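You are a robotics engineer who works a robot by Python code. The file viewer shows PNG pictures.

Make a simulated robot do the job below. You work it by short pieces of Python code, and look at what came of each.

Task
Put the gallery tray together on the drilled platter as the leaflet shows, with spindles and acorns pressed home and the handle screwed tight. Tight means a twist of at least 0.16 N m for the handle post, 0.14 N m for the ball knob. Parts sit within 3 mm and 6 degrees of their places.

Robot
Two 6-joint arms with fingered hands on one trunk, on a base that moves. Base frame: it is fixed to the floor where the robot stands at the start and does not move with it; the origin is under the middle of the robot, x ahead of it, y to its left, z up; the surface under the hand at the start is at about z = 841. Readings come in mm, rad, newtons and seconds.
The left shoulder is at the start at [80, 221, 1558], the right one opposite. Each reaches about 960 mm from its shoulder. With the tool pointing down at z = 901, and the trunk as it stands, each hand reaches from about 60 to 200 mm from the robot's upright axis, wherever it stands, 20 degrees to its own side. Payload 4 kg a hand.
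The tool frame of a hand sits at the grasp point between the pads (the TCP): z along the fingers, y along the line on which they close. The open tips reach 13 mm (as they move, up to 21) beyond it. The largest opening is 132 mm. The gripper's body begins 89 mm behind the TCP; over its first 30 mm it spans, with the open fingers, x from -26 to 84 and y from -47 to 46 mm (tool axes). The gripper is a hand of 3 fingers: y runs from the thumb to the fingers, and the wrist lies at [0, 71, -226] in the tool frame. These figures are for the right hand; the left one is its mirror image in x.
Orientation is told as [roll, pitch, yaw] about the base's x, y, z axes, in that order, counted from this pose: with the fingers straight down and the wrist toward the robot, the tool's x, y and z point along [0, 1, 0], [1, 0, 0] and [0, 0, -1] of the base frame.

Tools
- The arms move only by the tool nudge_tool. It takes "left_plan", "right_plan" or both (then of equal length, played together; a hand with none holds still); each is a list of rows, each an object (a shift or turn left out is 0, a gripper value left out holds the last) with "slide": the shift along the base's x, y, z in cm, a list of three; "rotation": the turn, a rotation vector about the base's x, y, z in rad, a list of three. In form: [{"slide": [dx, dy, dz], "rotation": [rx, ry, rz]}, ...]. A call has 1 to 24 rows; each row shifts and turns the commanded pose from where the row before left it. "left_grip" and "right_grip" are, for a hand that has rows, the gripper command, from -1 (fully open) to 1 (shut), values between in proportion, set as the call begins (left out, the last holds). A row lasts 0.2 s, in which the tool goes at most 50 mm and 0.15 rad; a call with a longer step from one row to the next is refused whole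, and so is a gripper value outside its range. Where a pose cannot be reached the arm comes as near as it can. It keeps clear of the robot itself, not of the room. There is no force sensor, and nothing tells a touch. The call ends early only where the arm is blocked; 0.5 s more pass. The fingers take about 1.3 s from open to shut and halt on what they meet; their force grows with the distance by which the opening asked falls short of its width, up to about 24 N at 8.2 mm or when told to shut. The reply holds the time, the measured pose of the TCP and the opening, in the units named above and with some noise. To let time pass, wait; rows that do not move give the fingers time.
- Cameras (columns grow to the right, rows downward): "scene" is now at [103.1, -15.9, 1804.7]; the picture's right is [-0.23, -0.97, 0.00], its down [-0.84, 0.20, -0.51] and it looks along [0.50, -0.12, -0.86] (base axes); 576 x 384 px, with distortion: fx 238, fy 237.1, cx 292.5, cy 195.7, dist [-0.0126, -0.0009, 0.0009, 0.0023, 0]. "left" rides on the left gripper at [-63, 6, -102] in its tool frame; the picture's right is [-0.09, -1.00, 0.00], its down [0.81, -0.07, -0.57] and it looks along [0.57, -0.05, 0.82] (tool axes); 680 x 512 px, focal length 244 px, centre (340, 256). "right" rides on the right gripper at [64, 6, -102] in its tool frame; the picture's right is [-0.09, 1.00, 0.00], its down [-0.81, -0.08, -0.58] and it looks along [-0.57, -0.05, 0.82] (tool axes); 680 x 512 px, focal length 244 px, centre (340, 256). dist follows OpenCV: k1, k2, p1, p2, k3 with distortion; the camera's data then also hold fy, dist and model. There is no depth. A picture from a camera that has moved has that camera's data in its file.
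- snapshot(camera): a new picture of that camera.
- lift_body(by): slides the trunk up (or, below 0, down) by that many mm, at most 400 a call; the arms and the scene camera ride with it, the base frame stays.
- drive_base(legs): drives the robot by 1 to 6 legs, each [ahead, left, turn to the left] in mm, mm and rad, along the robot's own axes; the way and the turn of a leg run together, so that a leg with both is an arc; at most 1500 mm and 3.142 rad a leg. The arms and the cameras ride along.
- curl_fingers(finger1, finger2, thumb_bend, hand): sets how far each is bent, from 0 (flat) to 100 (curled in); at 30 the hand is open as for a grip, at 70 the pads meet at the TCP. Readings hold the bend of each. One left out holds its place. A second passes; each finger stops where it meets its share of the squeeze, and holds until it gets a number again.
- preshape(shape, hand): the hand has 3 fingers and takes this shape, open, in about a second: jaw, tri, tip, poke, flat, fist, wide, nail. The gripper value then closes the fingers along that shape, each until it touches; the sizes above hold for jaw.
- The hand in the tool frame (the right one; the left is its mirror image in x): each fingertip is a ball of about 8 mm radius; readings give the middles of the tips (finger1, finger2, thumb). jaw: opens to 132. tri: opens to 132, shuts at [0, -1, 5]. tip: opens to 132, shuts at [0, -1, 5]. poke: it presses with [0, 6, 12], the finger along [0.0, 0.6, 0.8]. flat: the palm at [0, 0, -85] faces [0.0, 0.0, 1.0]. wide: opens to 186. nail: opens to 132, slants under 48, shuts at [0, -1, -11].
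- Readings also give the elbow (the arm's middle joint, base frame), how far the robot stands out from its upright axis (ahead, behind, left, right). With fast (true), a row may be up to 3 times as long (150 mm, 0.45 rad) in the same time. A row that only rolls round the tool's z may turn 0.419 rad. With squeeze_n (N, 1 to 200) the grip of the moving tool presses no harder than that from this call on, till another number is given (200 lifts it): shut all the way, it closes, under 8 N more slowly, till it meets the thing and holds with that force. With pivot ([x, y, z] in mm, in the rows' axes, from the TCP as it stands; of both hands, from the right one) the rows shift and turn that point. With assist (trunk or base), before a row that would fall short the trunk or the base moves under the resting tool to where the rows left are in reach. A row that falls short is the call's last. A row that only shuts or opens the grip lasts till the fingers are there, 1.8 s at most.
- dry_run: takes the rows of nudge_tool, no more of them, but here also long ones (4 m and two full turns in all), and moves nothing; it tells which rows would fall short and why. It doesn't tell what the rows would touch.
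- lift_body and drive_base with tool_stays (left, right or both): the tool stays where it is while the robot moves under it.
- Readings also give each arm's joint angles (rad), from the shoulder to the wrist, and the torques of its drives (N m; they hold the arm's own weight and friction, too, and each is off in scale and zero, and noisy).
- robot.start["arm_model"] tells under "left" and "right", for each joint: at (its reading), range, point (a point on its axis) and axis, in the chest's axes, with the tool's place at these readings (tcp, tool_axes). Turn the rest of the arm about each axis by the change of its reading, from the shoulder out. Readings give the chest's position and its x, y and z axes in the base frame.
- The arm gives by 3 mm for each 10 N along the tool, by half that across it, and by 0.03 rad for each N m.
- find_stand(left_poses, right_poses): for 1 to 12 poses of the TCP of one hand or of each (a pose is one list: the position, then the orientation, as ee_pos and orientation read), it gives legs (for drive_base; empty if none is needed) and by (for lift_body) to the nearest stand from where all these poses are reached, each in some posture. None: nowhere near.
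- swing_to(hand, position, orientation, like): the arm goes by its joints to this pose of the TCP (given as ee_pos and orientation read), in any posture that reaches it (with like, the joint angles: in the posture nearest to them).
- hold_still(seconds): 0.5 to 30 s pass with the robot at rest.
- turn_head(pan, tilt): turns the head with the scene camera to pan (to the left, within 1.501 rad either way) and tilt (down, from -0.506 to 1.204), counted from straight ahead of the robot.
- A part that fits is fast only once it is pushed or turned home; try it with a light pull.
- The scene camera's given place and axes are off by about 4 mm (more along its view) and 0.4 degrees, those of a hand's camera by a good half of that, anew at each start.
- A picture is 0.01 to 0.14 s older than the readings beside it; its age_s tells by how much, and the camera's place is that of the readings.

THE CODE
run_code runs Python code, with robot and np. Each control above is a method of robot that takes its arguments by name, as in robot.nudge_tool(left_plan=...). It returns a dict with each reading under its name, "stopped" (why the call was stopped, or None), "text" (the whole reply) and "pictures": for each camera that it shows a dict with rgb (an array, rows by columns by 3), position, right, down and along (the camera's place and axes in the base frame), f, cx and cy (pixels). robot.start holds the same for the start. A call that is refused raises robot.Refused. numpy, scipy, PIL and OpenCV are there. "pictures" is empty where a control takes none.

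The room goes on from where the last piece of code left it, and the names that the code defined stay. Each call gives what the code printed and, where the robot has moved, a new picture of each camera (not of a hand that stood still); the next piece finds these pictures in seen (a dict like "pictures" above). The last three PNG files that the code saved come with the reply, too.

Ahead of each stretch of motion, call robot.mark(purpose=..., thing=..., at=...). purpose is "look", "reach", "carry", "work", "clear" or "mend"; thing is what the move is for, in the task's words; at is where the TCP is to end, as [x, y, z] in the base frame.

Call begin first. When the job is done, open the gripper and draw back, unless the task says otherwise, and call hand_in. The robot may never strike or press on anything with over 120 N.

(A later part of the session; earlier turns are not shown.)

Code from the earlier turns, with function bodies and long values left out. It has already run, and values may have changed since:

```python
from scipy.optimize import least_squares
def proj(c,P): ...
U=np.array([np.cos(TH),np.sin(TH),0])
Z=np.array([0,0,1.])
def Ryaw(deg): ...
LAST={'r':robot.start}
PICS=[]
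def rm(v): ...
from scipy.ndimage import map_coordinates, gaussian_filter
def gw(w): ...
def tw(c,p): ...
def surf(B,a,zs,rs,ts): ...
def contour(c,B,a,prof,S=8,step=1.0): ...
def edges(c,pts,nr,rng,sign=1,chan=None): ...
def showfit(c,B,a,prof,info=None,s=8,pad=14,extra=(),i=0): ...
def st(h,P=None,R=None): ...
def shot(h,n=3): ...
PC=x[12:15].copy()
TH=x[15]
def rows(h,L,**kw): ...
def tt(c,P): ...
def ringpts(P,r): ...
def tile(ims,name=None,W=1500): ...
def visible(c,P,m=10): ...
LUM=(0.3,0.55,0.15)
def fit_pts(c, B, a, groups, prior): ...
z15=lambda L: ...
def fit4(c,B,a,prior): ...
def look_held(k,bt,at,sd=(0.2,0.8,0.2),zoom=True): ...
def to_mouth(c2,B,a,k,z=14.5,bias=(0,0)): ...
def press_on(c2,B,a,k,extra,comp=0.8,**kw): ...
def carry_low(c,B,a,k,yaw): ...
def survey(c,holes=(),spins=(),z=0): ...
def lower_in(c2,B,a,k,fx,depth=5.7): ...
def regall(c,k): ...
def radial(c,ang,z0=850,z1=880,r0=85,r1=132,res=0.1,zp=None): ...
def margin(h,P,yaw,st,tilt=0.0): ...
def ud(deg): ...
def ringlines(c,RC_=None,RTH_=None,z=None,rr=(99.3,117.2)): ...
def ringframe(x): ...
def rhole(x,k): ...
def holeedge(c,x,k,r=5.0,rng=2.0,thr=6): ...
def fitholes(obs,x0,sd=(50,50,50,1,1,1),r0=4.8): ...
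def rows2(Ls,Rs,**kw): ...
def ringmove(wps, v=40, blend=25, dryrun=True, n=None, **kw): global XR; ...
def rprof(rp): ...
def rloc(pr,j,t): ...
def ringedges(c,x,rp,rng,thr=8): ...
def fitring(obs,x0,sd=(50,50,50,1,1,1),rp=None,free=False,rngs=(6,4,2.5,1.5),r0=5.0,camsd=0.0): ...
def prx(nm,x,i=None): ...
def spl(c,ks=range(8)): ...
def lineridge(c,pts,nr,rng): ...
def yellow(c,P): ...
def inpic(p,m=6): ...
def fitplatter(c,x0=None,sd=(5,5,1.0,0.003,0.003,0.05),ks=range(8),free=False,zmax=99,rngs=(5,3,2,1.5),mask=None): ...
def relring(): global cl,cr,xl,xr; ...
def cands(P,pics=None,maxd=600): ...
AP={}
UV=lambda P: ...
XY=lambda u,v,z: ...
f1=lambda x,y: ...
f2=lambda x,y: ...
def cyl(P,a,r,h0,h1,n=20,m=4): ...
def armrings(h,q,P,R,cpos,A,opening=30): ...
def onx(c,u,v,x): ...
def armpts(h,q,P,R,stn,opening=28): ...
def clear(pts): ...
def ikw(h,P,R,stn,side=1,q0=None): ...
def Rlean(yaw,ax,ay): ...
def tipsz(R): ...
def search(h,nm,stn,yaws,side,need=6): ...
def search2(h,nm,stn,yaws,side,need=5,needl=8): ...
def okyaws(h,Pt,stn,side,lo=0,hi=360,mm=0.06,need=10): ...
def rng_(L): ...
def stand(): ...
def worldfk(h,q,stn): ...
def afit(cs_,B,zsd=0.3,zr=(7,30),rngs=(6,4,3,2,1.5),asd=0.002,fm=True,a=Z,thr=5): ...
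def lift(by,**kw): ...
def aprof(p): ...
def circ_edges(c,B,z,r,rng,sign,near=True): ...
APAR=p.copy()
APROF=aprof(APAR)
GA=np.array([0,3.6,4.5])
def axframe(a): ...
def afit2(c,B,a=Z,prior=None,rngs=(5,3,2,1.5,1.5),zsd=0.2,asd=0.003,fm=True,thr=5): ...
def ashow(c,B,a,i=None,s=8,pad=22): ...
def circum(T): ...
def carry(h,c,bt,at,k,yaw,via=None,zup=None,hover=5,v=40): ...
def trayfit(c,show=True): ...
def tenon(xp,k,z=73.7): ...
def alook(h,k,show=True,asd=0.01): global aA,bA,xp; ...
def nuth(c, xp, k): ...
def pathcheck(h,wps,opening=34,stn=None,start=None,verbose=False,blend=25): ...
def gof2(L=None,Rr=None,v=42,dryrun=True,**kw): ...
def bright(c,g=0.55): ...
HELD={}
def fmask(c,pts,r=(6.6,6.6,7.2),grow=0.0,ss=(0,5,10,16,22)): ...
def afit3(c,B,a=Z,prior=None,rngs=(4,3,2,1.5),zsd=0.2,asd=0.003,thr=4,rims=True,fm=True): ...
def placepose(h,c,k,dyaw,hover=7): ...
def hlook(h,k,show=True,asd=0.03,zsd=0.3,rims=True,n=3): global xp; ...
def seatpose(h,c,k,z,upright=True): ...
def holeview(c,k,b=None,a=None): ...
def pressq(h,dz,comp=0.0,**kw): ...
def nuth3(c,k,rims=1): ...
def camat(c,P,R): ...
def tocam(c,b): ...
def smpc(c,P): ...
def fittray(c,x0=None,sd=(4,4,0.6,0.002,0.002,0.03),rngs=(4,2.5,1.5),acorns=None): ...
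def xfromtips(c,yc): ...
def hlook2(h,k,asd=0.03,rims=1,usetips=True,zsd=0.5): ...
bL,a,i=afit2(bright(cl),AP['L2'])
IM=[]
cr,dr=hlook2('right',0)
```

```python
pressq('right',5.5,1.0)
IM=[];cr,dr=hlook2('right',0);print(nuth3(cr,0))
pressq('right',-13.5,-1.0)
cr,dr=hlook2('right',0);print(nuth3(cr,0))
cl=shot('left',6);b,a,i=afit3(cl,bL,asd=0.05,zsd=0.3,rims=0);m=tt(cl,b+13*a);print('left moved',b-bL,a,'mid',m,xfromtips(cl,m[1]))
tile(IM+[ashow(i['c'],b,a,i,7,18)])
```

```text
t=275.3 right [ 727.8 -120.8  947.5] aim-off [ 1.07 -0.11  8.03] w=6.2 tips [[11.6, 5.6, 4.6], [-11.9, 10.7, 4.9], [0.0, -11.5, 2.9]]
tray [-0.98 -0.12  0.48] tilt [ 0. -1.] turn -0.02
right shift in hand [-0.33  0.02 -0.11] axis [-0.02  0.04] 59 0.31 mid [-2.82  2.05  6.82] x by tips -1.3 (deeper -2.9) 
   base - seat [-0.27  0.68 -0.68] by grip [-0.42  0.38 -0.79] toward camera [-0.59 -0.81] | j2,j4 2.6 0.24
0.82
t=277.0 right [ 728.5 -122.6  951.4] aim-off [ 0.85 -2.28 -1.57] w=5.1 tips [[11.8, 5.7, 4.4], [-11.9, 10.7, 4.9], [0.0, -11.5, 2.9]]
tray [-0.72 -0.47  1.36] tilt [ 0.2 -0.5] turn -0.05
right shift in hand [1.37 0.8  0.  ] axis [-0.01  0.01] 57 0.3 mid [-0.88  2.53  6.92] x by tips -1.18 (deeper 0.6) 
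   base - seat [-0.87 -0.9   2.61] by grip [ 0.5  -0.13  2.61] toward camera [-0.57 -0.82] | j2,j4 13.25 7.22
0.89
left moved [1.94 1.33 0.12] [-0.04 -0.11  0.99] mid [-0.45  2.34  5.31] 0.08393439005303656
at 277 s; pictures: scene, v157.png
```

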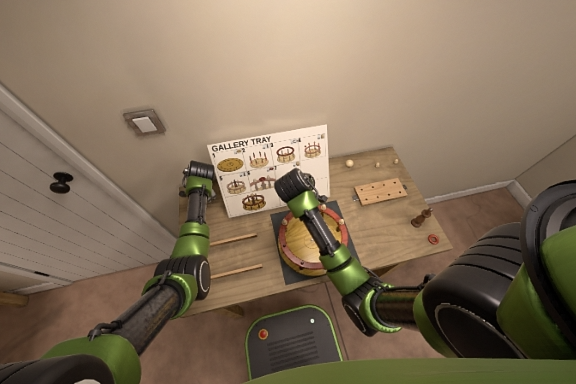

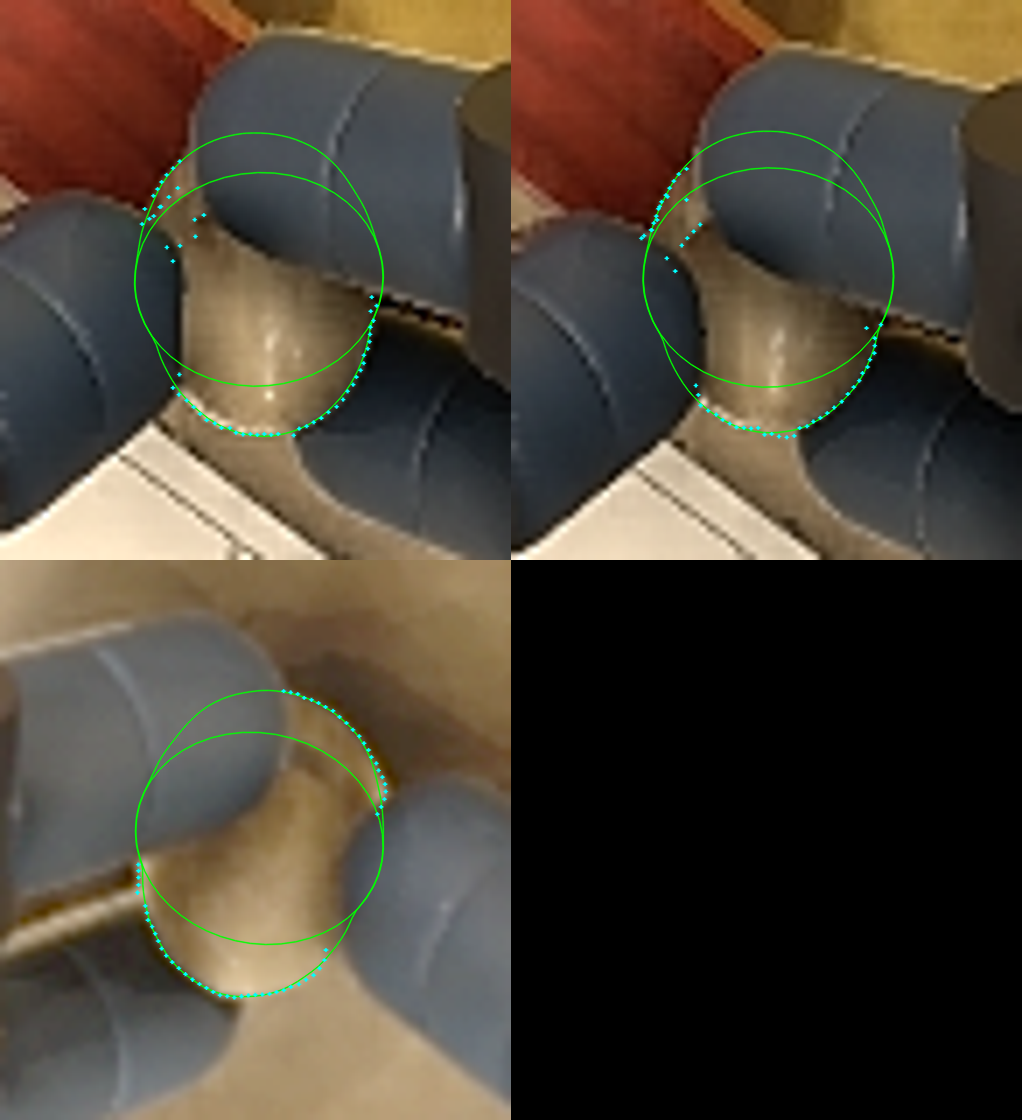

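```python
ADONE=[7,6,1,0]
robot.mark(purpose='clear',thing='acorn',at=[float(x) for x in cr['tp']+[0,0,45]])
rows('right',[(0,0,0)],right_grip=gw(33));st('right')
cr=shot('right',6)
seated=[]
for t_,k,h in ((251.9,6,'right'),(261.9,1,'left'),(230.5,7,'right'),(cr['rd']['time'],0,'right')):
    c=[p_ for p_ in PICS if p_['h']==h and abs(p_['rd']['time']-t_)<0.06][0];x_,_=fittray(c,acorns=[q for q in (7,6) if q!=k and t_>240]);seated.append((c,k,x_))
ims=[]
for c,k,x_ in seated:
    S=tenon(x_,k,66.3);b,a,i=afit2(c,S,asd=0.002,zsd=0.01);print(k,b-S,'in tool axes',c['tR'].T@(b-S));ims.append(showfit(bright(c,0.8),b,Z,APROF,None,13,4))
tile(ims)
for yw in (125,135,145):
    for nm in ('R3','R4'): print(nm,yw,round(ikw('right',AP[nm]+[0,0,17.5],Ryaw(yw),stand(),1)[0],3),end=' | ')
```

```text
t=278.2 right [ 729.2 -122.   951.3] aim-off [ 1.55 -1.68 -1.67] w=31.8 tips [[12.5, 23.9, 5.1], [-12.1, 24.1, 4.6], [-0.1, -25.0, 4.1]]
6 [ 0.3  -0.17  0.  ] in tool axes [-0.13 -0.32 -0.02]
1 [-0.24 -1.06  0.  ] in tool axes [0.81 0.66 0.3 ]
7 [-0.6  -0.01  0.  ] in tool axes [0.3  0.52 0.  ]
0 [-0.32  0.88  0.  ] in tool axes [-0.59  0.72 -0.  ]
R3 125 -0.008 | R4 125 -0.169 | R3 135 0.285 | R4 135 -0.146 | R3 145 0.377 | R4 145 -0.12 |
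at 278 s; pictures: scene, right, v158.png
```

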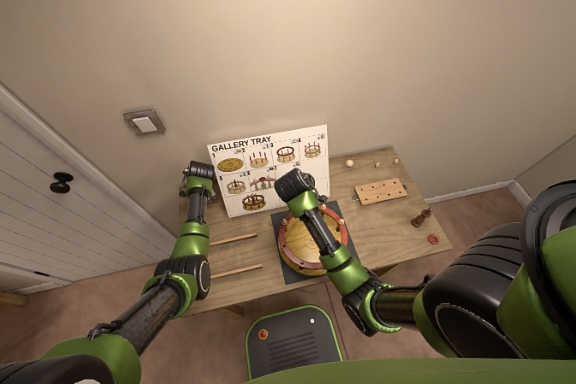

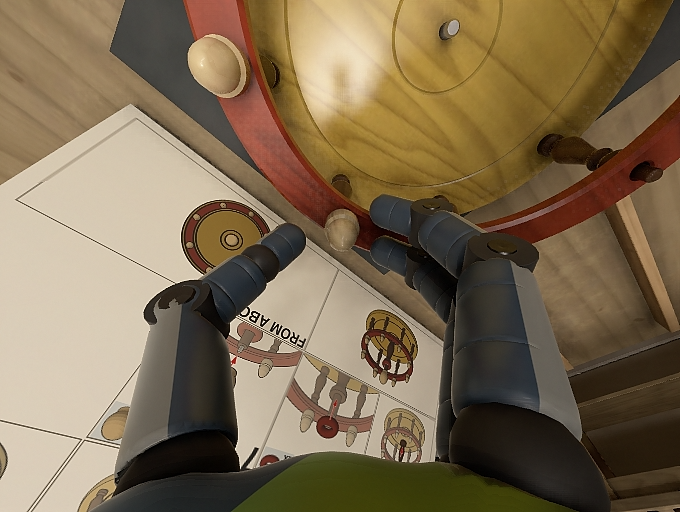

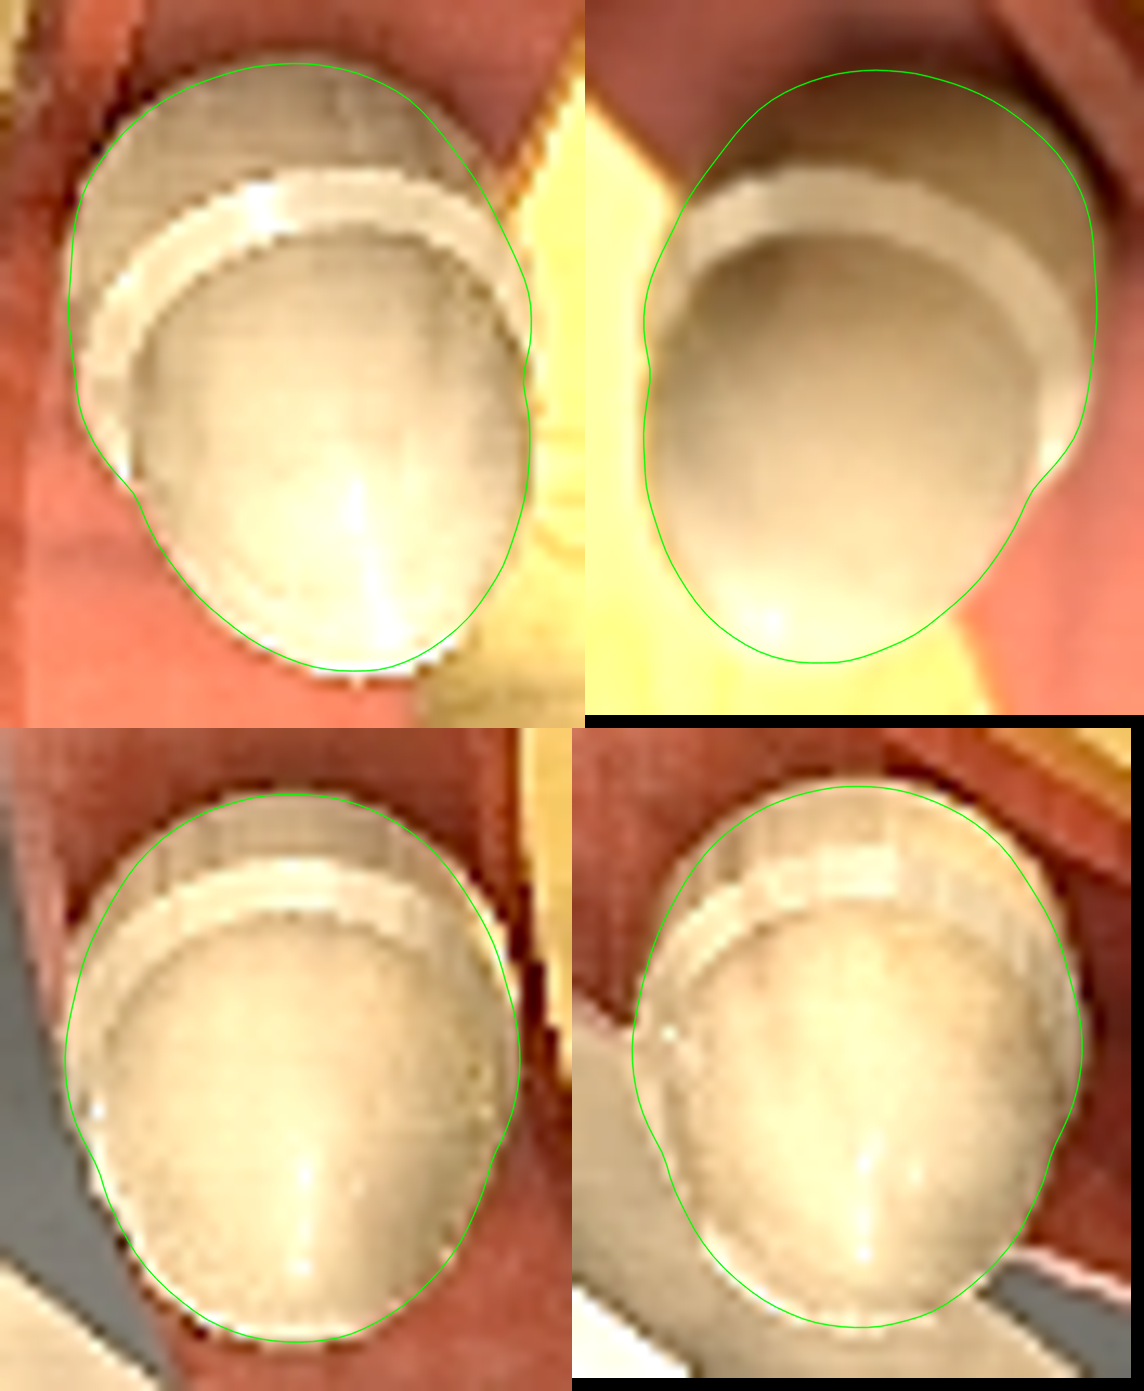

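```python
top=APROF[2:].copy()
def cupprof(q): return np.vstack([[(0,q[0]),(1.5,q[1]),(3.5,q[2]),(6,q[3])],top])
q=np.array([8.5,9.1,9.5,9.6]);Bs=[afit2(c,tenon(x_,k,66.3),asd=0.002,zsd=0.01)[0] for c,k,x_ in seated]
for it in range(3):
    D=[]
    for (c,k,x_),B in zip(seated,Bs):
        pr=cupprof(q);pts,nr,zs,rs,ts=contour(c,B,Z,pr);s,g=edges(c,pts,nr,2,-1,(0,1,0));E=pts+s[:,None]*nr;qo=smpc(c,E+2.5*nr);ok=(g>8)&(zs<8.4)&(qo[:,0]>1.6*qo[:,1]);D.append((c,B,zs[ok],ts[ok],E[ok],nr[ok]))
    def f(y):
        pr=cupprof(y);return np.r_[np.concatenate([((proj(c,surf(B,Z,zs,np.interp(zs,pr[:,0],pr[:,1]),ts))-E)*nr).sum(1) for c,B,zs,ts,E,nr in D]),(y-[8.5,9.1,9.5,9.6])/0.3]
    q=least_squares(f,q,loss='soft_l1',f_scale=0.4).x
print(q);APROF=cupprof(q)
for c,k,x_ in seated:
    S=tenon(x_,k,66.3);b,a,i=afit3(c,S,asd=0.1,zsd=0.01);print(k,b-S,a[:2])
cl=PICS[[j for j,p_ in enumerate(PICS) if p_['h']=='left'][-1]]
b,a,i=afit3(cl,bL,asd=0.03,zsd=0.3,rims=0);m=tt(cl,b+13*a);print('left',a,'mid',m);HELD['left']=(tt(cl,b),cl['tR'].T@Z)
Pl,Rl=placepose('left',cl,3,-35,hover=18)
Wl=[(cl['tp']+[0,0,50]-8*U,cl['tR']),(XY(740,70,965),Ryaw(218)),(XY(610,-60,988),Ryaw(200)),(Pl+[0,0,16],Rl),(Pl,Rl)]
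AP['R3']=afit2([p_ for p_ in PICS if p_['h']=='right' and 254<p_['rd']['time']<255][0],AP['R3'])[0];print(AP['R3']);AP['R3'][2]=841
R3=Ryaw(145);G3=AP['R3']+[0,0,13.0]-R3@GA
Wr=[(cr['tp']+[0,0,40],cr['tR']),(XY(740,-440,990),Ryaw(148)),(G3+[0,0,70],R3),(G3+[0,0,28],R3)]
o1=pathcheck('left',Wl,15);o2=pathcheck('right',Wr+[(G3,R3)])
if min(o1[:,1:3].min(),o2[:,1:3].min())>12 and min(o1[:,0].min(),o2[:,0].min())>0.05:
    robot.mark(purpose='carry',thing='acorn',at=[float(x) for x in Pl-[0,0,25.4]])
    gof2((cl,Wl),(cr,Wr),v=40);st('left');st('right')
    IM=[];cl,dl=hlook2('left',3,asd=0.1,rims=0)
    cr=shot('right');bR,a,i=afit2(cr,AP['R3']);print('R3',bR,i['n'],i['rms'],'in tool',tt(cr,bR+[0,0,13]));AP['R3']=np.r_[bR[:2],841]
    tile(IM+[holeview(cl,3),ashow(cr,bR,a,i,6,20)])
```

```text
[8.63 9.25 9.29 9.44]
6 [ 0.14 -0.03  0.  ] [ 0.01 -0.01]
1 [-0.11 -0.88  0.  ] [-0.01 -0.01]
7 [-0.43  0.2   0.  ] [-0.01 -0.01]
0 [-0.38  0.93  0.  ] [ 0.01 -0.  ]
left [-0.02 -0.06  1.  ] mid [-0.46  2.36  5.22]
[ 972.48 -484.1   841.02]
margin 0.34 wall 42 leaflet 20 over ring 31 | at end [  0.4 407.  261.7  31.1]
margin 0.29 wall 48 leaflet 75 over ring 12 | at end [  0.4  47.5 171.2 999. ]
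t=283.0 left [ 531.5 -111.3  969.4] aim-off [1.2  0.4  0.01] w=9.0 tips [[-12.5, 7.9, 3.7], [11.6, 9.2, 3.9], [0.1, -10.1, 3.3]]
t=283.0 right [ 973.5 -487.7  887. ] aim-off [-0.25 -2.93 -0.59] w=31.8 tips [[11.8, 25.6, 4.9], [-12.1, 24.1, 4.6], [-0.1, -25.0, 4.1]]
tray [ 0.67 -0.9  -0.13] tilt [-0.5 -0. ] turn 0.12
left shift in hand [-1.97  1.11 -0.03] axis [ 0.01 -0.08] 34 0.24 mid [-1.67  2.64  5.21] x by tips 0.32 (deeper 3.8) 
   base - seat [-1.36  3.14 24.21] by grip [ 0.07  1.4  24.19] toward camera [-0.24  0.97] | j2,j4 7.87 8.56
R3 [ 973.91 -483.67  841.04] 91 0.2080858066393774 in tool [-3.77  1.74 32.91]
at 283 s; pictures: scene, right, left, v159.png
```

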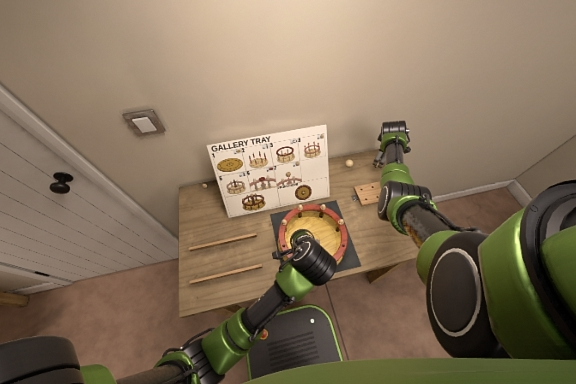

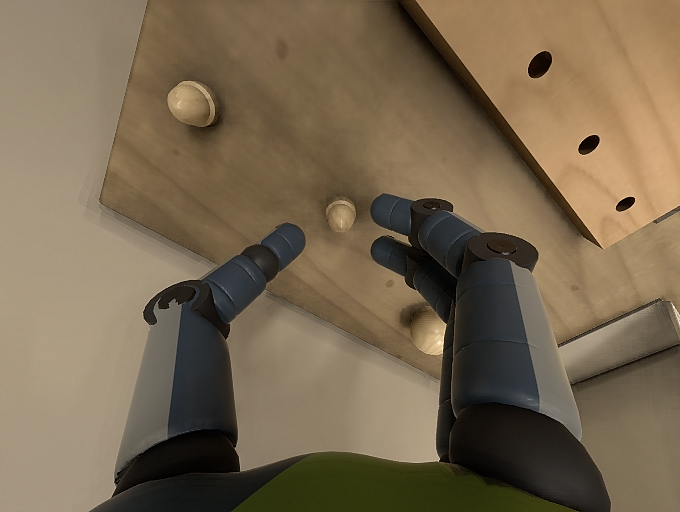

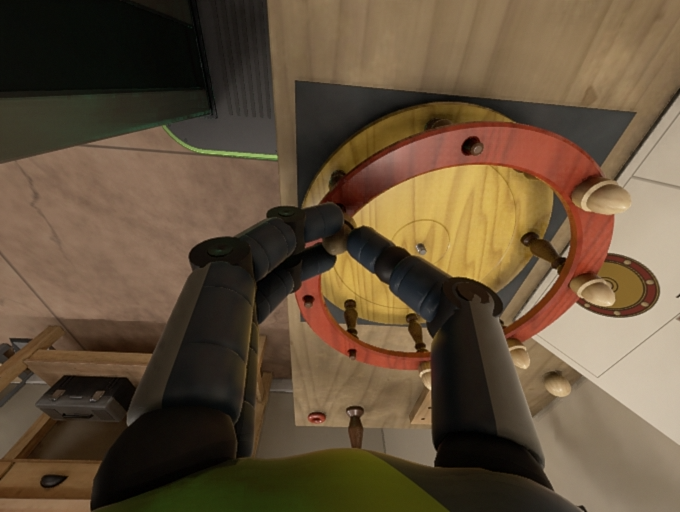

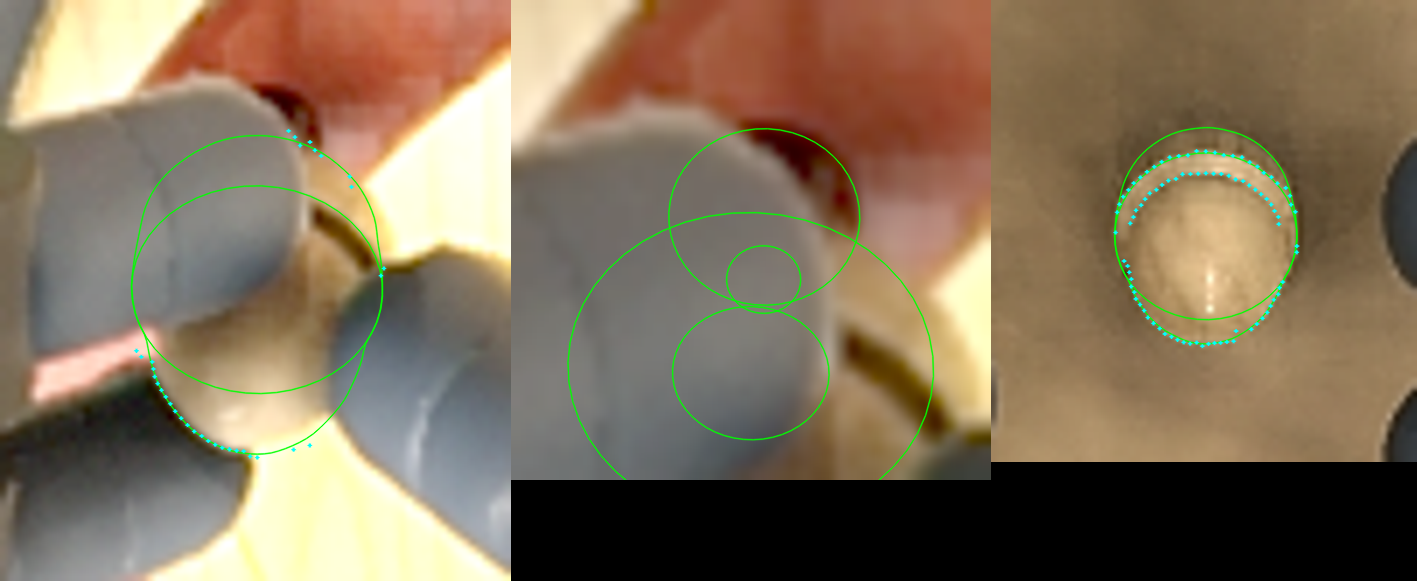

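```python
def tipz(c,m):
    # how far up the nut the fingertips stand, from their distance to its axis
    T=np.array(c['rd'][c['h']+'_fingertips']);T[:2,0]=np.sign(T[:2,0])*12;T[2,0]=0;R_=circum(T)[2];return R_
ims=[]
for xs in (0.3,-0.5):
    b,a,i=afit3(cl,cl['b']+3.5*cl['ray'],cl['a'],prior=lambda b,a:np.r_[(tt(cl,b+13*a)[0]-xs)/0.1,a[:2]/0.15],rngs=(2.5,2,1.5,1.5),rims=-1,thr=3)
    print('mid',tt(cl,b+13*a),'base',tt(cl,b),'axis',a,'base-seat',b-tenon(cl['xp'],3,66.3),i['n'],round(i['rms'],2));ims.append(ashow(i['c'],b,a,i,9,10))
print(tipz(cl,0))
def aheights(c,ks):
    ims=[]
    for k in ks:
        S=tenon(c['xp'],k,66.3)
        if not visible(c,S+12*Z,12): continue
        c2=dict(c);c2['h']='right' if c['h']=='right' else 'x';b,a,i=afit3(c2,S,prior=lambda b,a:np.r_[(b-S)[:2]/0.3,a[:2]/0.05,(b-S)[2]/5],rngs=(3,2,1.5),fm=False)
        print('acorn',k,b-S,a[:2],i['n'],round(i['rms'],2));ims.append(showfit(c,b,a,APROF,None,6,8,extra=[proj(c,ringpts(S,8.6))]))
    return ims
tile(ims+aheights(cl,[1,0,7]))
```

```text
mid [0.28 3.04 8.96] base [-2.51  4.5  21.57] axis [ 0.15 -0.19  0.97] base-seat [-3.11  2.58 20.8 ] 55 0.35
mid [-0.51  3.2   7.96] base [-3.8   5.07 20.4 ] axis [ 0.18 -0.23  0.96] base-seat [-3.89  3.75 21.97] 58 0.34
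13.056469630820118
acorn 1 [-0.11 -0.33  0.74] [-0.02 -0.  ] 160 0.21
acorn 0 [0.02 0.36 0.69] [-0.03  0.02] 153 0.24
acorn 7 [-0.03 -0.05  1.14] [-0.03  0.04] 114 0.25
at 283 s; pictures: v160.png
```

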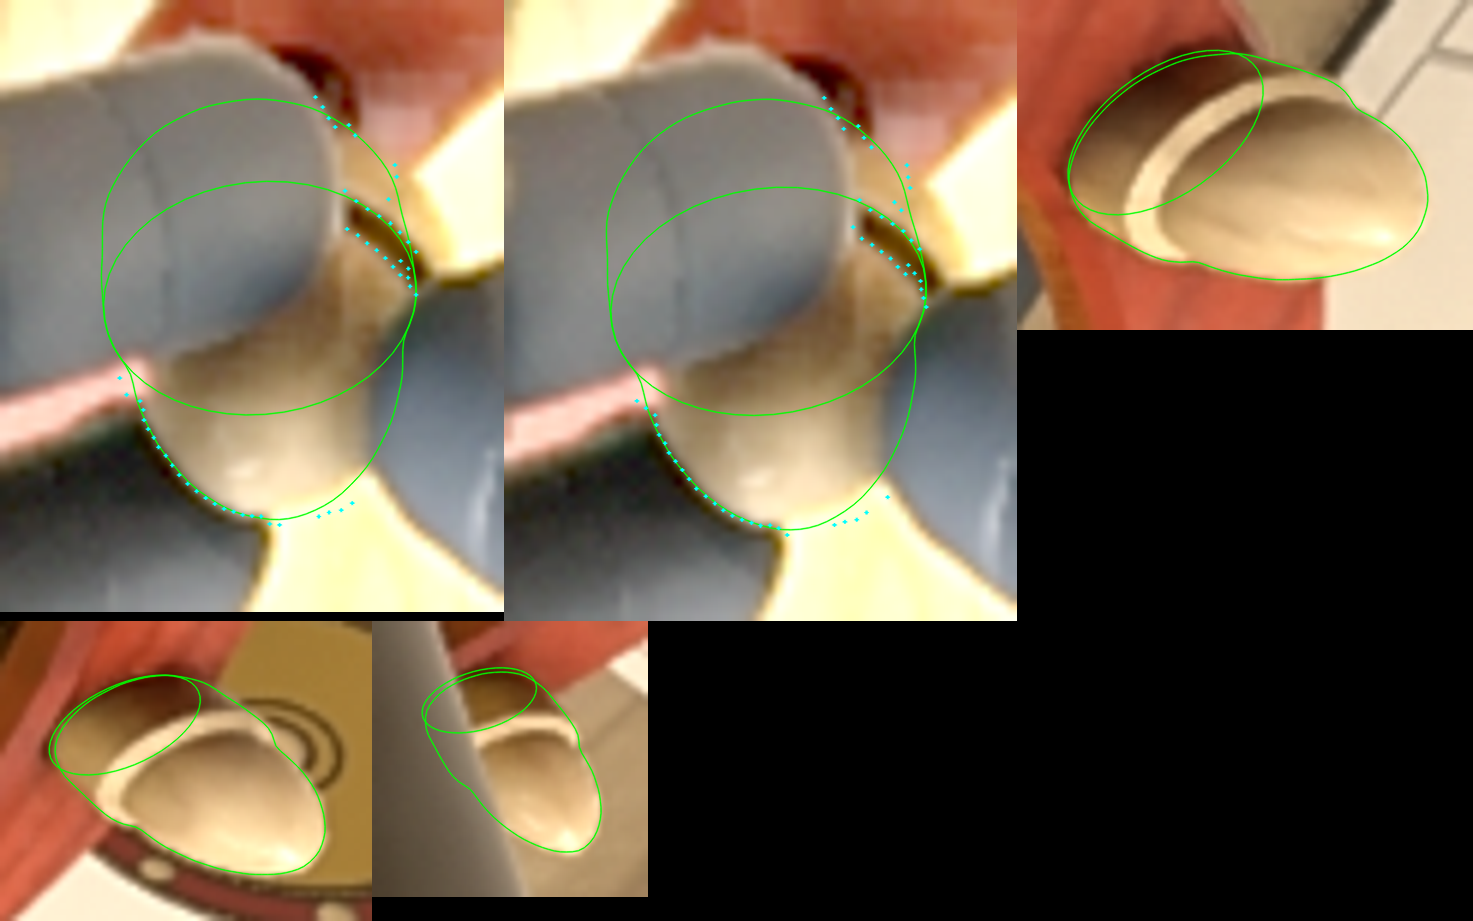

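```python
def cedges(c,pts,nr,rng):
    img=c['rgb'].astype(float);s=np.arange(-rng-1,rng+1.01,0.125);P=pts[:,None]+s[None,:,None]*nr[:,None]
    v=np.array([map_coordinates(img[...,k],[P[...,1],P[...,0]],order=3,mode='nearest') for k in range(3)]);d=np.sqrt(((v[...,8:]-v[...,:-8])**2).mean(0));s2=s[4:-4]
    j=(d*np.exp(-0.5*(s2/(rng*1.2))**2)).argmax(1);i=np.arange(len(j));return s2[j],d[i,j]*((j>1)&(j<len(s2)-2))
exec('''
def afit4(c,B,a,prior,rngs=(2.5,2,1.5,1.5),thr=4,rims=1,grow=0.3):
    c=dict(c);c['rgb']=(255*(c['rgb']/255.)**0.8).astype(np.float32)
    B=np.array(B,float);a=np.array(a,float)
    for rng in rngs:
        Q=axframe(a);pts,nr,zs,rs,ts=contour(c,B,a,APROF,step=0.8);s,g=cedges(c,pts,nr,rng);ok=(g>thr)&~fmask(c,pts,grow=grow)
        loc=[(surf(B,a,zs,rs,ts)[ok]-B)@Q];E=[(pts+s[:,None]*nr)[ok]];N=[nr[ok]];Wt=[g[ok]]
        dloc=Q.T@(c['position']-B);az=np.arctan2(dloc[1],dloc[0]);t=az+np.linspace(-1.25,1.25,41);u=np.c_[np.cos(t),np.sin(t),0*t]
        for z,r,sg in (((APAR[2],APAR[1],-1),(APAR[3],APAR[4],1)) if rims else ()):
            l=r*u+[0,0,z];pts=proj(c,B+l@Q.T);tg=np.gradient(pts,axis=0);nr=np.c_[tg[:,1],-tg[:,0]];nr/=np.linalg.norm(nr,axis=1)[:,None]
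            nr*=np.sign(((proj(c,B+(l+u)@Q.T)-pts)*nr).sum(1))[:,None]
            s,g=edges(c,pts,nr,min(rng,2.5),sg*rims,LUM);ok=(g>thr)&~fmask(c,pts,grow=grow)
            loc.append(l[ok]);E.append((pts+s[:,None]*nr)[ok]);N.append(nr[ok]);Wt.append(g[ok])
        loc=np.vstack(loc);E=np.vstack(E);N=np.vstack(N);Wt=np.clip(np.concatenate(Wt)/10,0.3,1)
        def pose(x): R_=rm([x[3]/15,x[4]/15,0]);return B+x[:3],R_@a,R_@Q
        def f(x):
            b,aa,Q2=pose(x);e=((proj(c,b+loc@Q2.T)-E)*N).sum(1)/0.6
            return np.r_[Wt*np.sign(e)*np.sqrt(np.log1p(2*e*e)/2),prior(b,aa)]
        so=least_squares(f,np.zeros(5));B,a,_=pose(so.x)
    c['rgb']=np.clip(c['rgb']*1.1,0,255).astype(np.uint8)
    return B,a,dict(n=len(E),rms=float(np.sqrt(np.mean(so.fun[:len(E)]**2))*0.6),E=[E],c=c)
''')
ims=[]
for a0 in (cl['a'],np.array([0.12,-0.18,0.976])):
    b0=tw(cl,[0.1,2.9,8.7])-13*a0
    b,a,i=afit4(cl,b0,a0,lambda b,a:np.r_[(tt(cl,b+13*a)[0]-0.2)/0.3,(tt(cl,b+13*a)[2]-9)/1.0,a[:2]/0.2],rims=-1)
    print('mid',tt(cl,b+13*a),'base',tt(cl,b),'axis',a,'base-seat',b-tenon(cl['xp'],3,66.3),i['n'],round(i['rms'],2));ims.append(ashow(i['c'],b,a,i,11,8))
tile(ims)
```

```text
mid [0.17 2.33 8.25] base [-0.58  0.49 21.1 ] axis [-0.13 -0.08  0.99] base-seat [ 1.17  1.38 21.29] 95 0.23
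mid [0.16 2.35 8.29] base [-0.71  0.56 21.13] axis [-0.13 -0.09  0.99] base-seat [ 1.08  1.5  21.25] 95 0.27
at 283 s; pictures: v161.png
```

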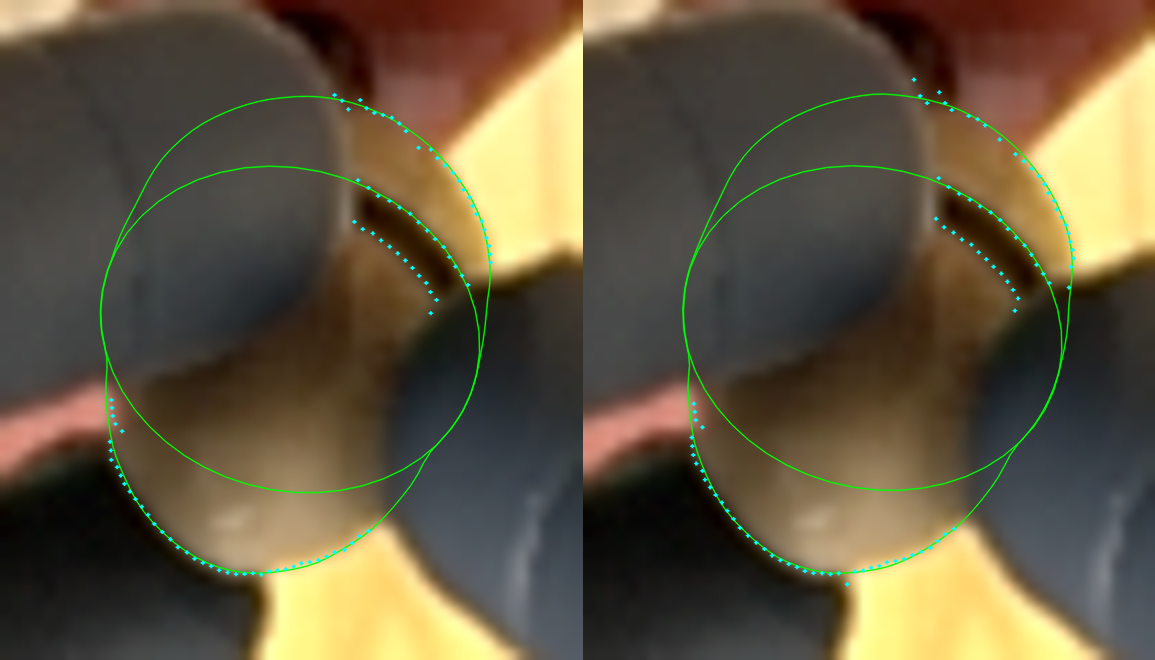

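```python
HELD['left']=(tt(cl,b),cl['tR'].T@a)
Pl,Rl=seatpose('left',cl,3,10.6);Pl=Pl+0.45*tocam(cl,b)
G3=AP['R3']+[0,0,12.6]-R3@GA
gof2((cl,[(Pl+[0,0,3],Rl),(Pl,Rl)]),(cr,[(G3+[0,0,16],R3),(G3,R3)]),v=22,squeeze_n=6);st('left');st('right')
def hlook3(h,k,rims=1,asd=0.08):
    c=shot(h,4);bt,at=HELD[h];m0=bt+13*at;xt=xfromtips(c,m0[1]);a0=c['tR']@at
    b,a,i=afit4(c,tw(c,bt),a0,lambda b,a:np.r_[(tt(c,b+13*a)[0]-m0[0])/0.3,(tt(c,b+13*a)[2]-m0[2])/0.8,(a-a0)/asd],rims=rims)
    xp,it=fittray(c);prx('tray',xp-np.r_[PC,0,0,TH]);S=tenon(xp,k,66.3);tq=LAST['r'][h+'_joint torques'];m=tt(c,b+13*a)
    d=b-c['position'];c.update(xp=xp,b=b,a=a,E=it['E'],ray=d/np.linalg.norm(d))
    print(h,'shift in hand',tt(c,b)-bt,'axis',a[:2],i['n'],round(i['rms'],2),'mid',m,'x by tips',round(xt,2),'R',round(tipz(c,0),2),'\n   base - seat',b-S,'by grip',tw(c,bt)-S,'toward camera',tocam(c,b)[:2],'| j2,j4',tq[1],tq[3])
    IM.append(ashow(i['c'],b,a,i,8,12));return c,b-S
IM=[];cl,dl=hlook3('left',3,rims=-1)
cr=shot('right');bR,a,i=afit2(cr,AP['R3']);print('R3',bR,i['n'],i['rms'],'in tool',tt(cr,bR+[0,0,13]))
tile(IM+[ashow(cr,bR,a,i,6,20)])
```

```text
t=284.4 left [ 532.3 -110.   959.7] aim-off [0.53 0.8  1.24] w=8.1 tips [[-12.5, 7.9, 3.7], [11.6, 9.2, 3.9], [0.1, -10.1, 3.3]]
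t=284.4 right [ 977.8 -484.5  856.2] aim-off [ 0.31 -1.74 -2.54] w=31.8 tips [[11.8, 25.6, 4.9], [-12.1, 24.1, 4.6], [-0.1, -25.0, 4.1]]
tray [ 0.62 -0.85  0.42] tilt [-0.7  0.6] turn 0.16
left shift in hand [ 0.31 -0.36  0.09] axis [-0.01  0.02] 98 0.28 mid [0.1  2.07 8.37] x by tips 0.34 R 13.06 
   base - seat [ 0.52 -0.09 10.95] by grip [ 0.13  0.16 11.07] toward camera [-0.03  1.  ] | j2,j4 7.77 8.51
R3 [ 973.2  -483.91  840.94] 104 0.18845282784990353 in tool [2.39 3.79 2.44]
at 284 s; pictures: scene, right, left, v162.png
```

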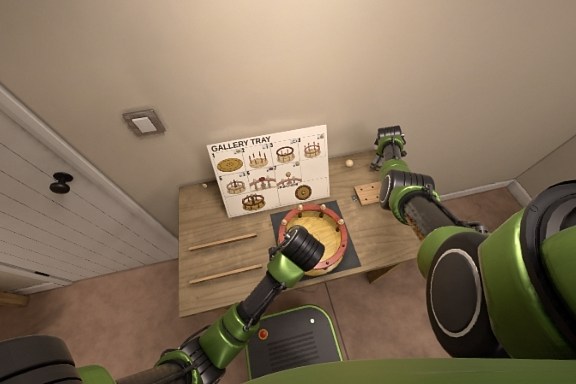

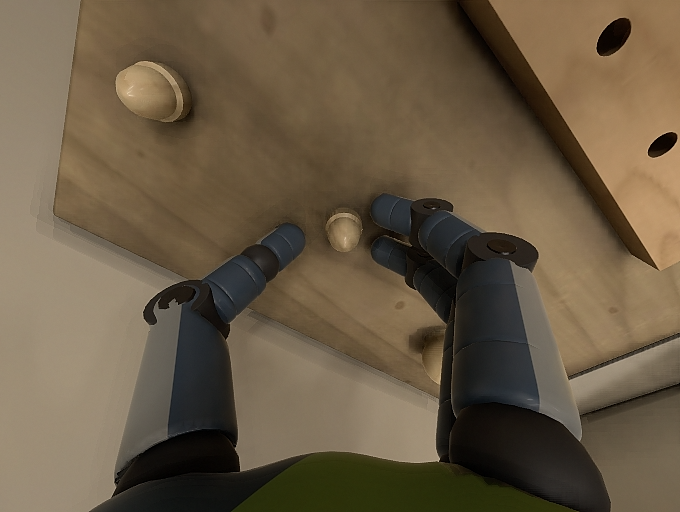

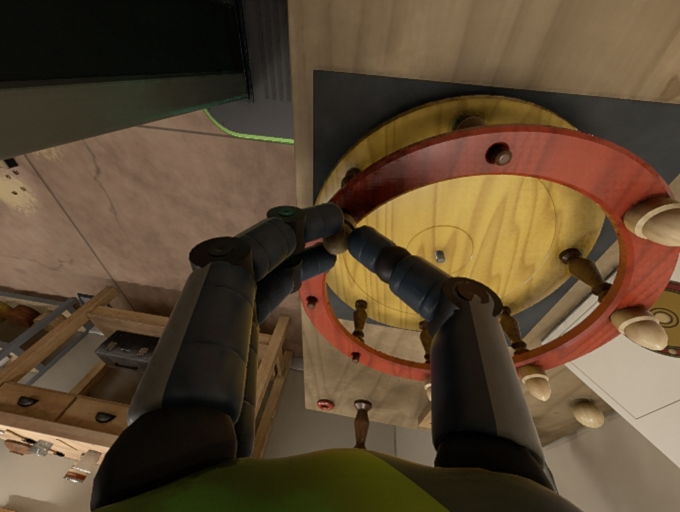

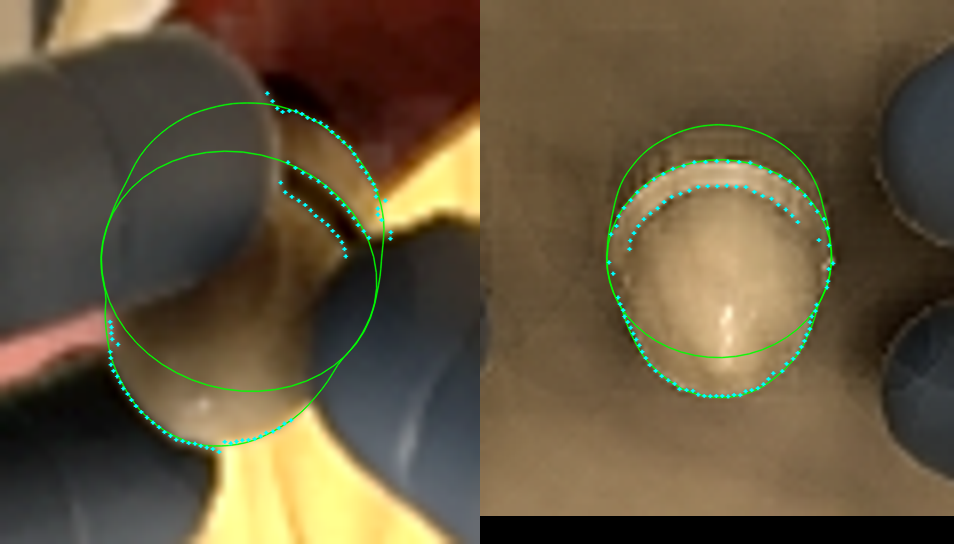

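```python
robot.mark(purpose='work',thing='acorn',at=[float(x) for x in cl['tp']-dl])
rows2([(-0.35,0.3,-2.2),(0,0,-2.0),(0,0,-2.0)],[(-0.6,-0.9,1.2),(0,0,0),(0,0,0)]);st('left');st('right')
IM=[];cl,dl=hlook3('left',3,rims=-1)
cr=shot('right');bR,a,i=afit2(cr,AP['R3']);print('R3',bR,i['n'],i['rms'],'in tool',tt(cr,bR+[0,0,13]))
tile(IM)
```

```text
t=285.6 left [ 531.7 -109.8  954.2] aim-off [0.28 0.7  1.94] w=8.1 tips [[-12.5, 7.9, 3.7], [11.6, 9.2, 3.9], [0.1, -10.1, 3.3]]
t=285.6 right [ 977.1 -485.8  858.2] aim-off [ 0.21 -2.14 -1.74] w=31.8 tips [[11.8, 25.6, 4.9], [-12.1, 24.1, 4.6], [-0.1, -25.0, 4.1]]
tray [-0.08 -0.48  0.18] tilt [-0.6  0.7] turn 0.1
left shift in hand [ 0.25 -0.59 -0.04] axis [-0.02  0.02] 97 0.24 mid [0.09 2.01 8.27] x by tips 0.34 R 13.06 
   base - seat [0.08 0.12 5.29] by grip [-0.54  0.26  5.32] toward camera [-0.03  1.  ] | j2,j4 7.25 8.51
R3 [ 973.76 -484.07  840.99] 107 0.20633782327704367 in tool [0.12 3.84 4.02]
at 286 s; pictures: scene, left, v163.png
```

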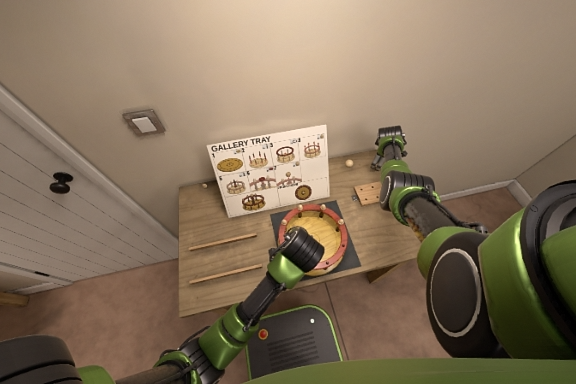

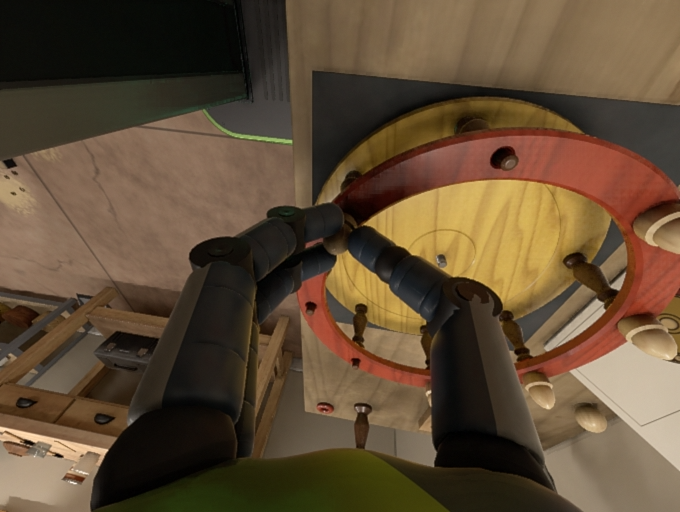

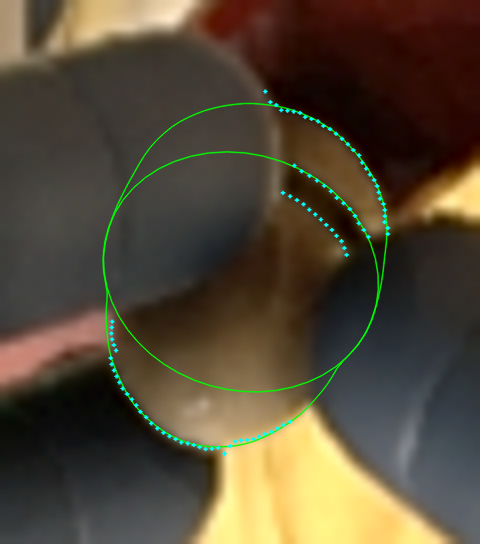

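```python
def nuth4(c,k,rims):
    S=tenon(c['xp'],k,66.3);b,a,i=afit4(c,c['b'],c['a'],lambda b,a:np.r_[(b-S)[:2]/0.05,a[:2]/0.03,(b-S)[2]/5],rims=rims);return round(b[2]-S[2],2)
pressq('left',8,0.6,squeeze_n=11)
IM=[];cl,dl=hlook3('left',3,rims=0);print(nuth4(cl,3,0))
if dl[2]<2.4:
    pressq('left',5.5,1.2);cl,dl=hlook3('left',3,rims=0);print(nuth4(cl,3,0))
tile(IM)
```

```text
t=286.4 left [ 531.1 -110.4  949.3] aim-off [ 0.12 -0.31  5.04] w=7.1 tips [[-12.5, 7.9, 3.7], [11.6, 9.2, 3.9], [0.3, -10.0, 3.2]]
tray [-0.47 -1.02  0.48] tilt [-1.4  0.2] turn 0.12
left shift in hand [-0.02 -0.41 -0.22] axis [-0.03 -0.01] 72 0.21 mid [0.22 2.29 8.13] x by tips 0.34 R 13.03 
   base - seat [0.2  0.44 0.72] by grip [-0.22  0.33  0.56] toward camera [-0.03  1.  ] | j2,j4 4.92 6.02
-0.24
t=287.3 left [ 531.7 -108.6  946.2] aim-off [1.59 0.67 7.44] w=8.1 tips [[-12.1, 9.8, 4.1], [11.6, 9.2, 3.9], [0.0, -9.8, 1.6]]
tray [-0.1  -0.32  0.03] tilt [-1.3  0.2] turn 0.21
left shift in hand [-0.06  0.69 -1.4 ] axis [-0.01 -0.03] 74 0.23 mid [0.47 3.27 6.96] x by tips -0.18 R 13.23 
   base - seat [-0.49  0.62  0.27] by grip [ 0.03  0.55 -1.21] toward camera [-0.02  1.  ] | j2,j4 0.82 1.64
-0.28
at 287 s; pictures: scene, left, v164.png
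```

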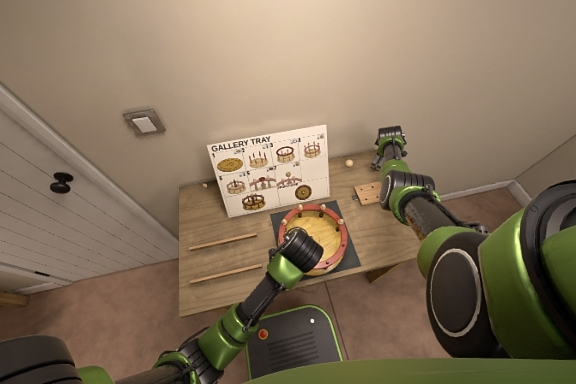

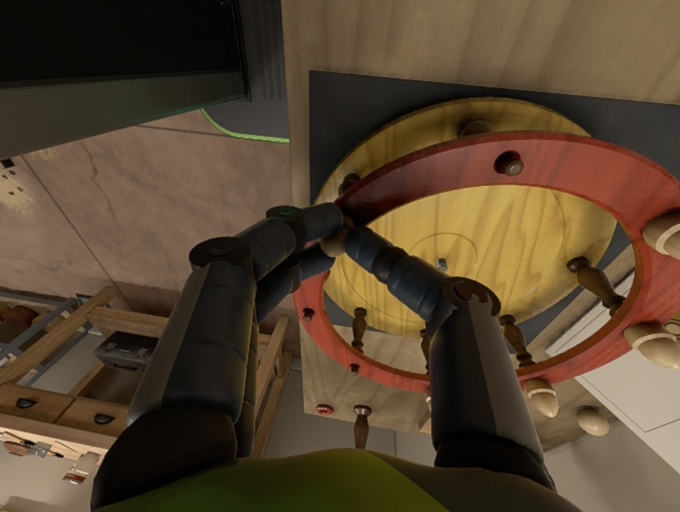

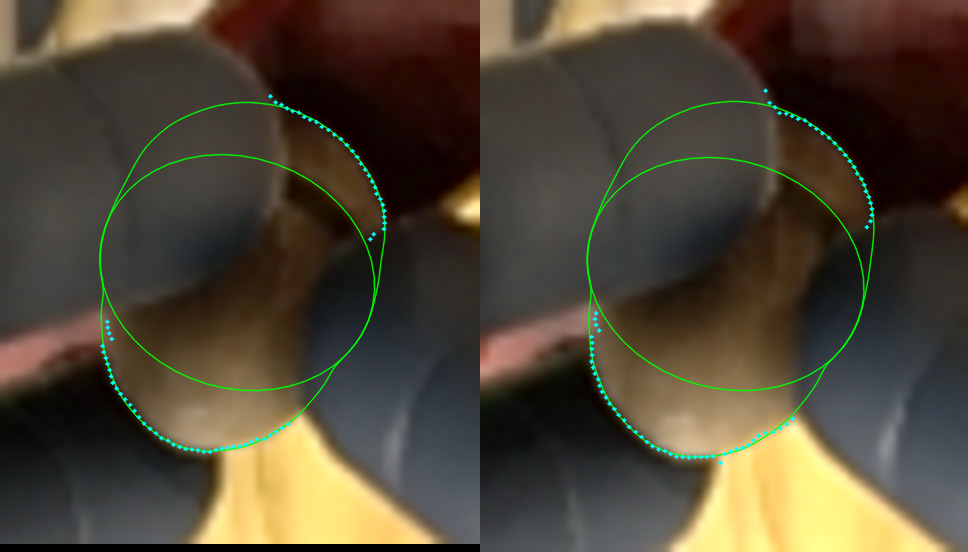

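```python
pressq('left',-11.5,-1.8);IM=[];cl,dl=hlook3('left',3,rims=0);print(nuth4(cl,3,0));tile(IM)
print(UV(AP['L3']));search2('left','L3',stand(),[265,270,275,280,285],-1,need=7,needl=10)
```

```text
t=288.5 left [ 532.8 -108.9  948.4] aim-off [ 1.37  1.6  -1.86] w=7.2 tips [[-12.0, 9.1, 5.5], [12.4, 10.3, 5.0], [-0.1, -11.0, 2.9]]
tray [ 0.42 -0.    0.32] tilt [-0.6  0.5] turn 0.15
left shift in hand [ 0.06  0.12 -0.25] axis [-0.03 -0.01] 76 0.28 mid [0.25 2.94 8.11] x by tips 0.37 R 13.68 
   base - seat [-0.69  0.82  0.78] by grip [-0.62  0.88  0.51] toward camera [-0.03  1.  ] | j2,j4 9.78 10.27
-0.18
[934.81 103.36 841.  ]
left L3 265 cost 7.1 (-8, 14) m 0.51 wall 7 leaf 17 [ 3.4 -2.4 -0.6]
left L3 270 cost 6.2 (-10, 12) m 0.4 wall 8 leaf 16 [ 3.3 -1.7 -1.2]
left L3 275 cost 6.0 (-12, 10) m 0.23 wall 9 leaf 17 [ 3.1 -1.  -1.7]
left L3 280 cost 6.0 (-12, 10) m 0.19 wall 11 leaf 13 [ 3.1 -1.  -1.7]
left L3 285 cost 6.6 (-12, 12) m 0.32 wall 9 leaf 11 [ 3.5 -1.4 -1.7]
at 289 s; pictures: scene, v165.png
```

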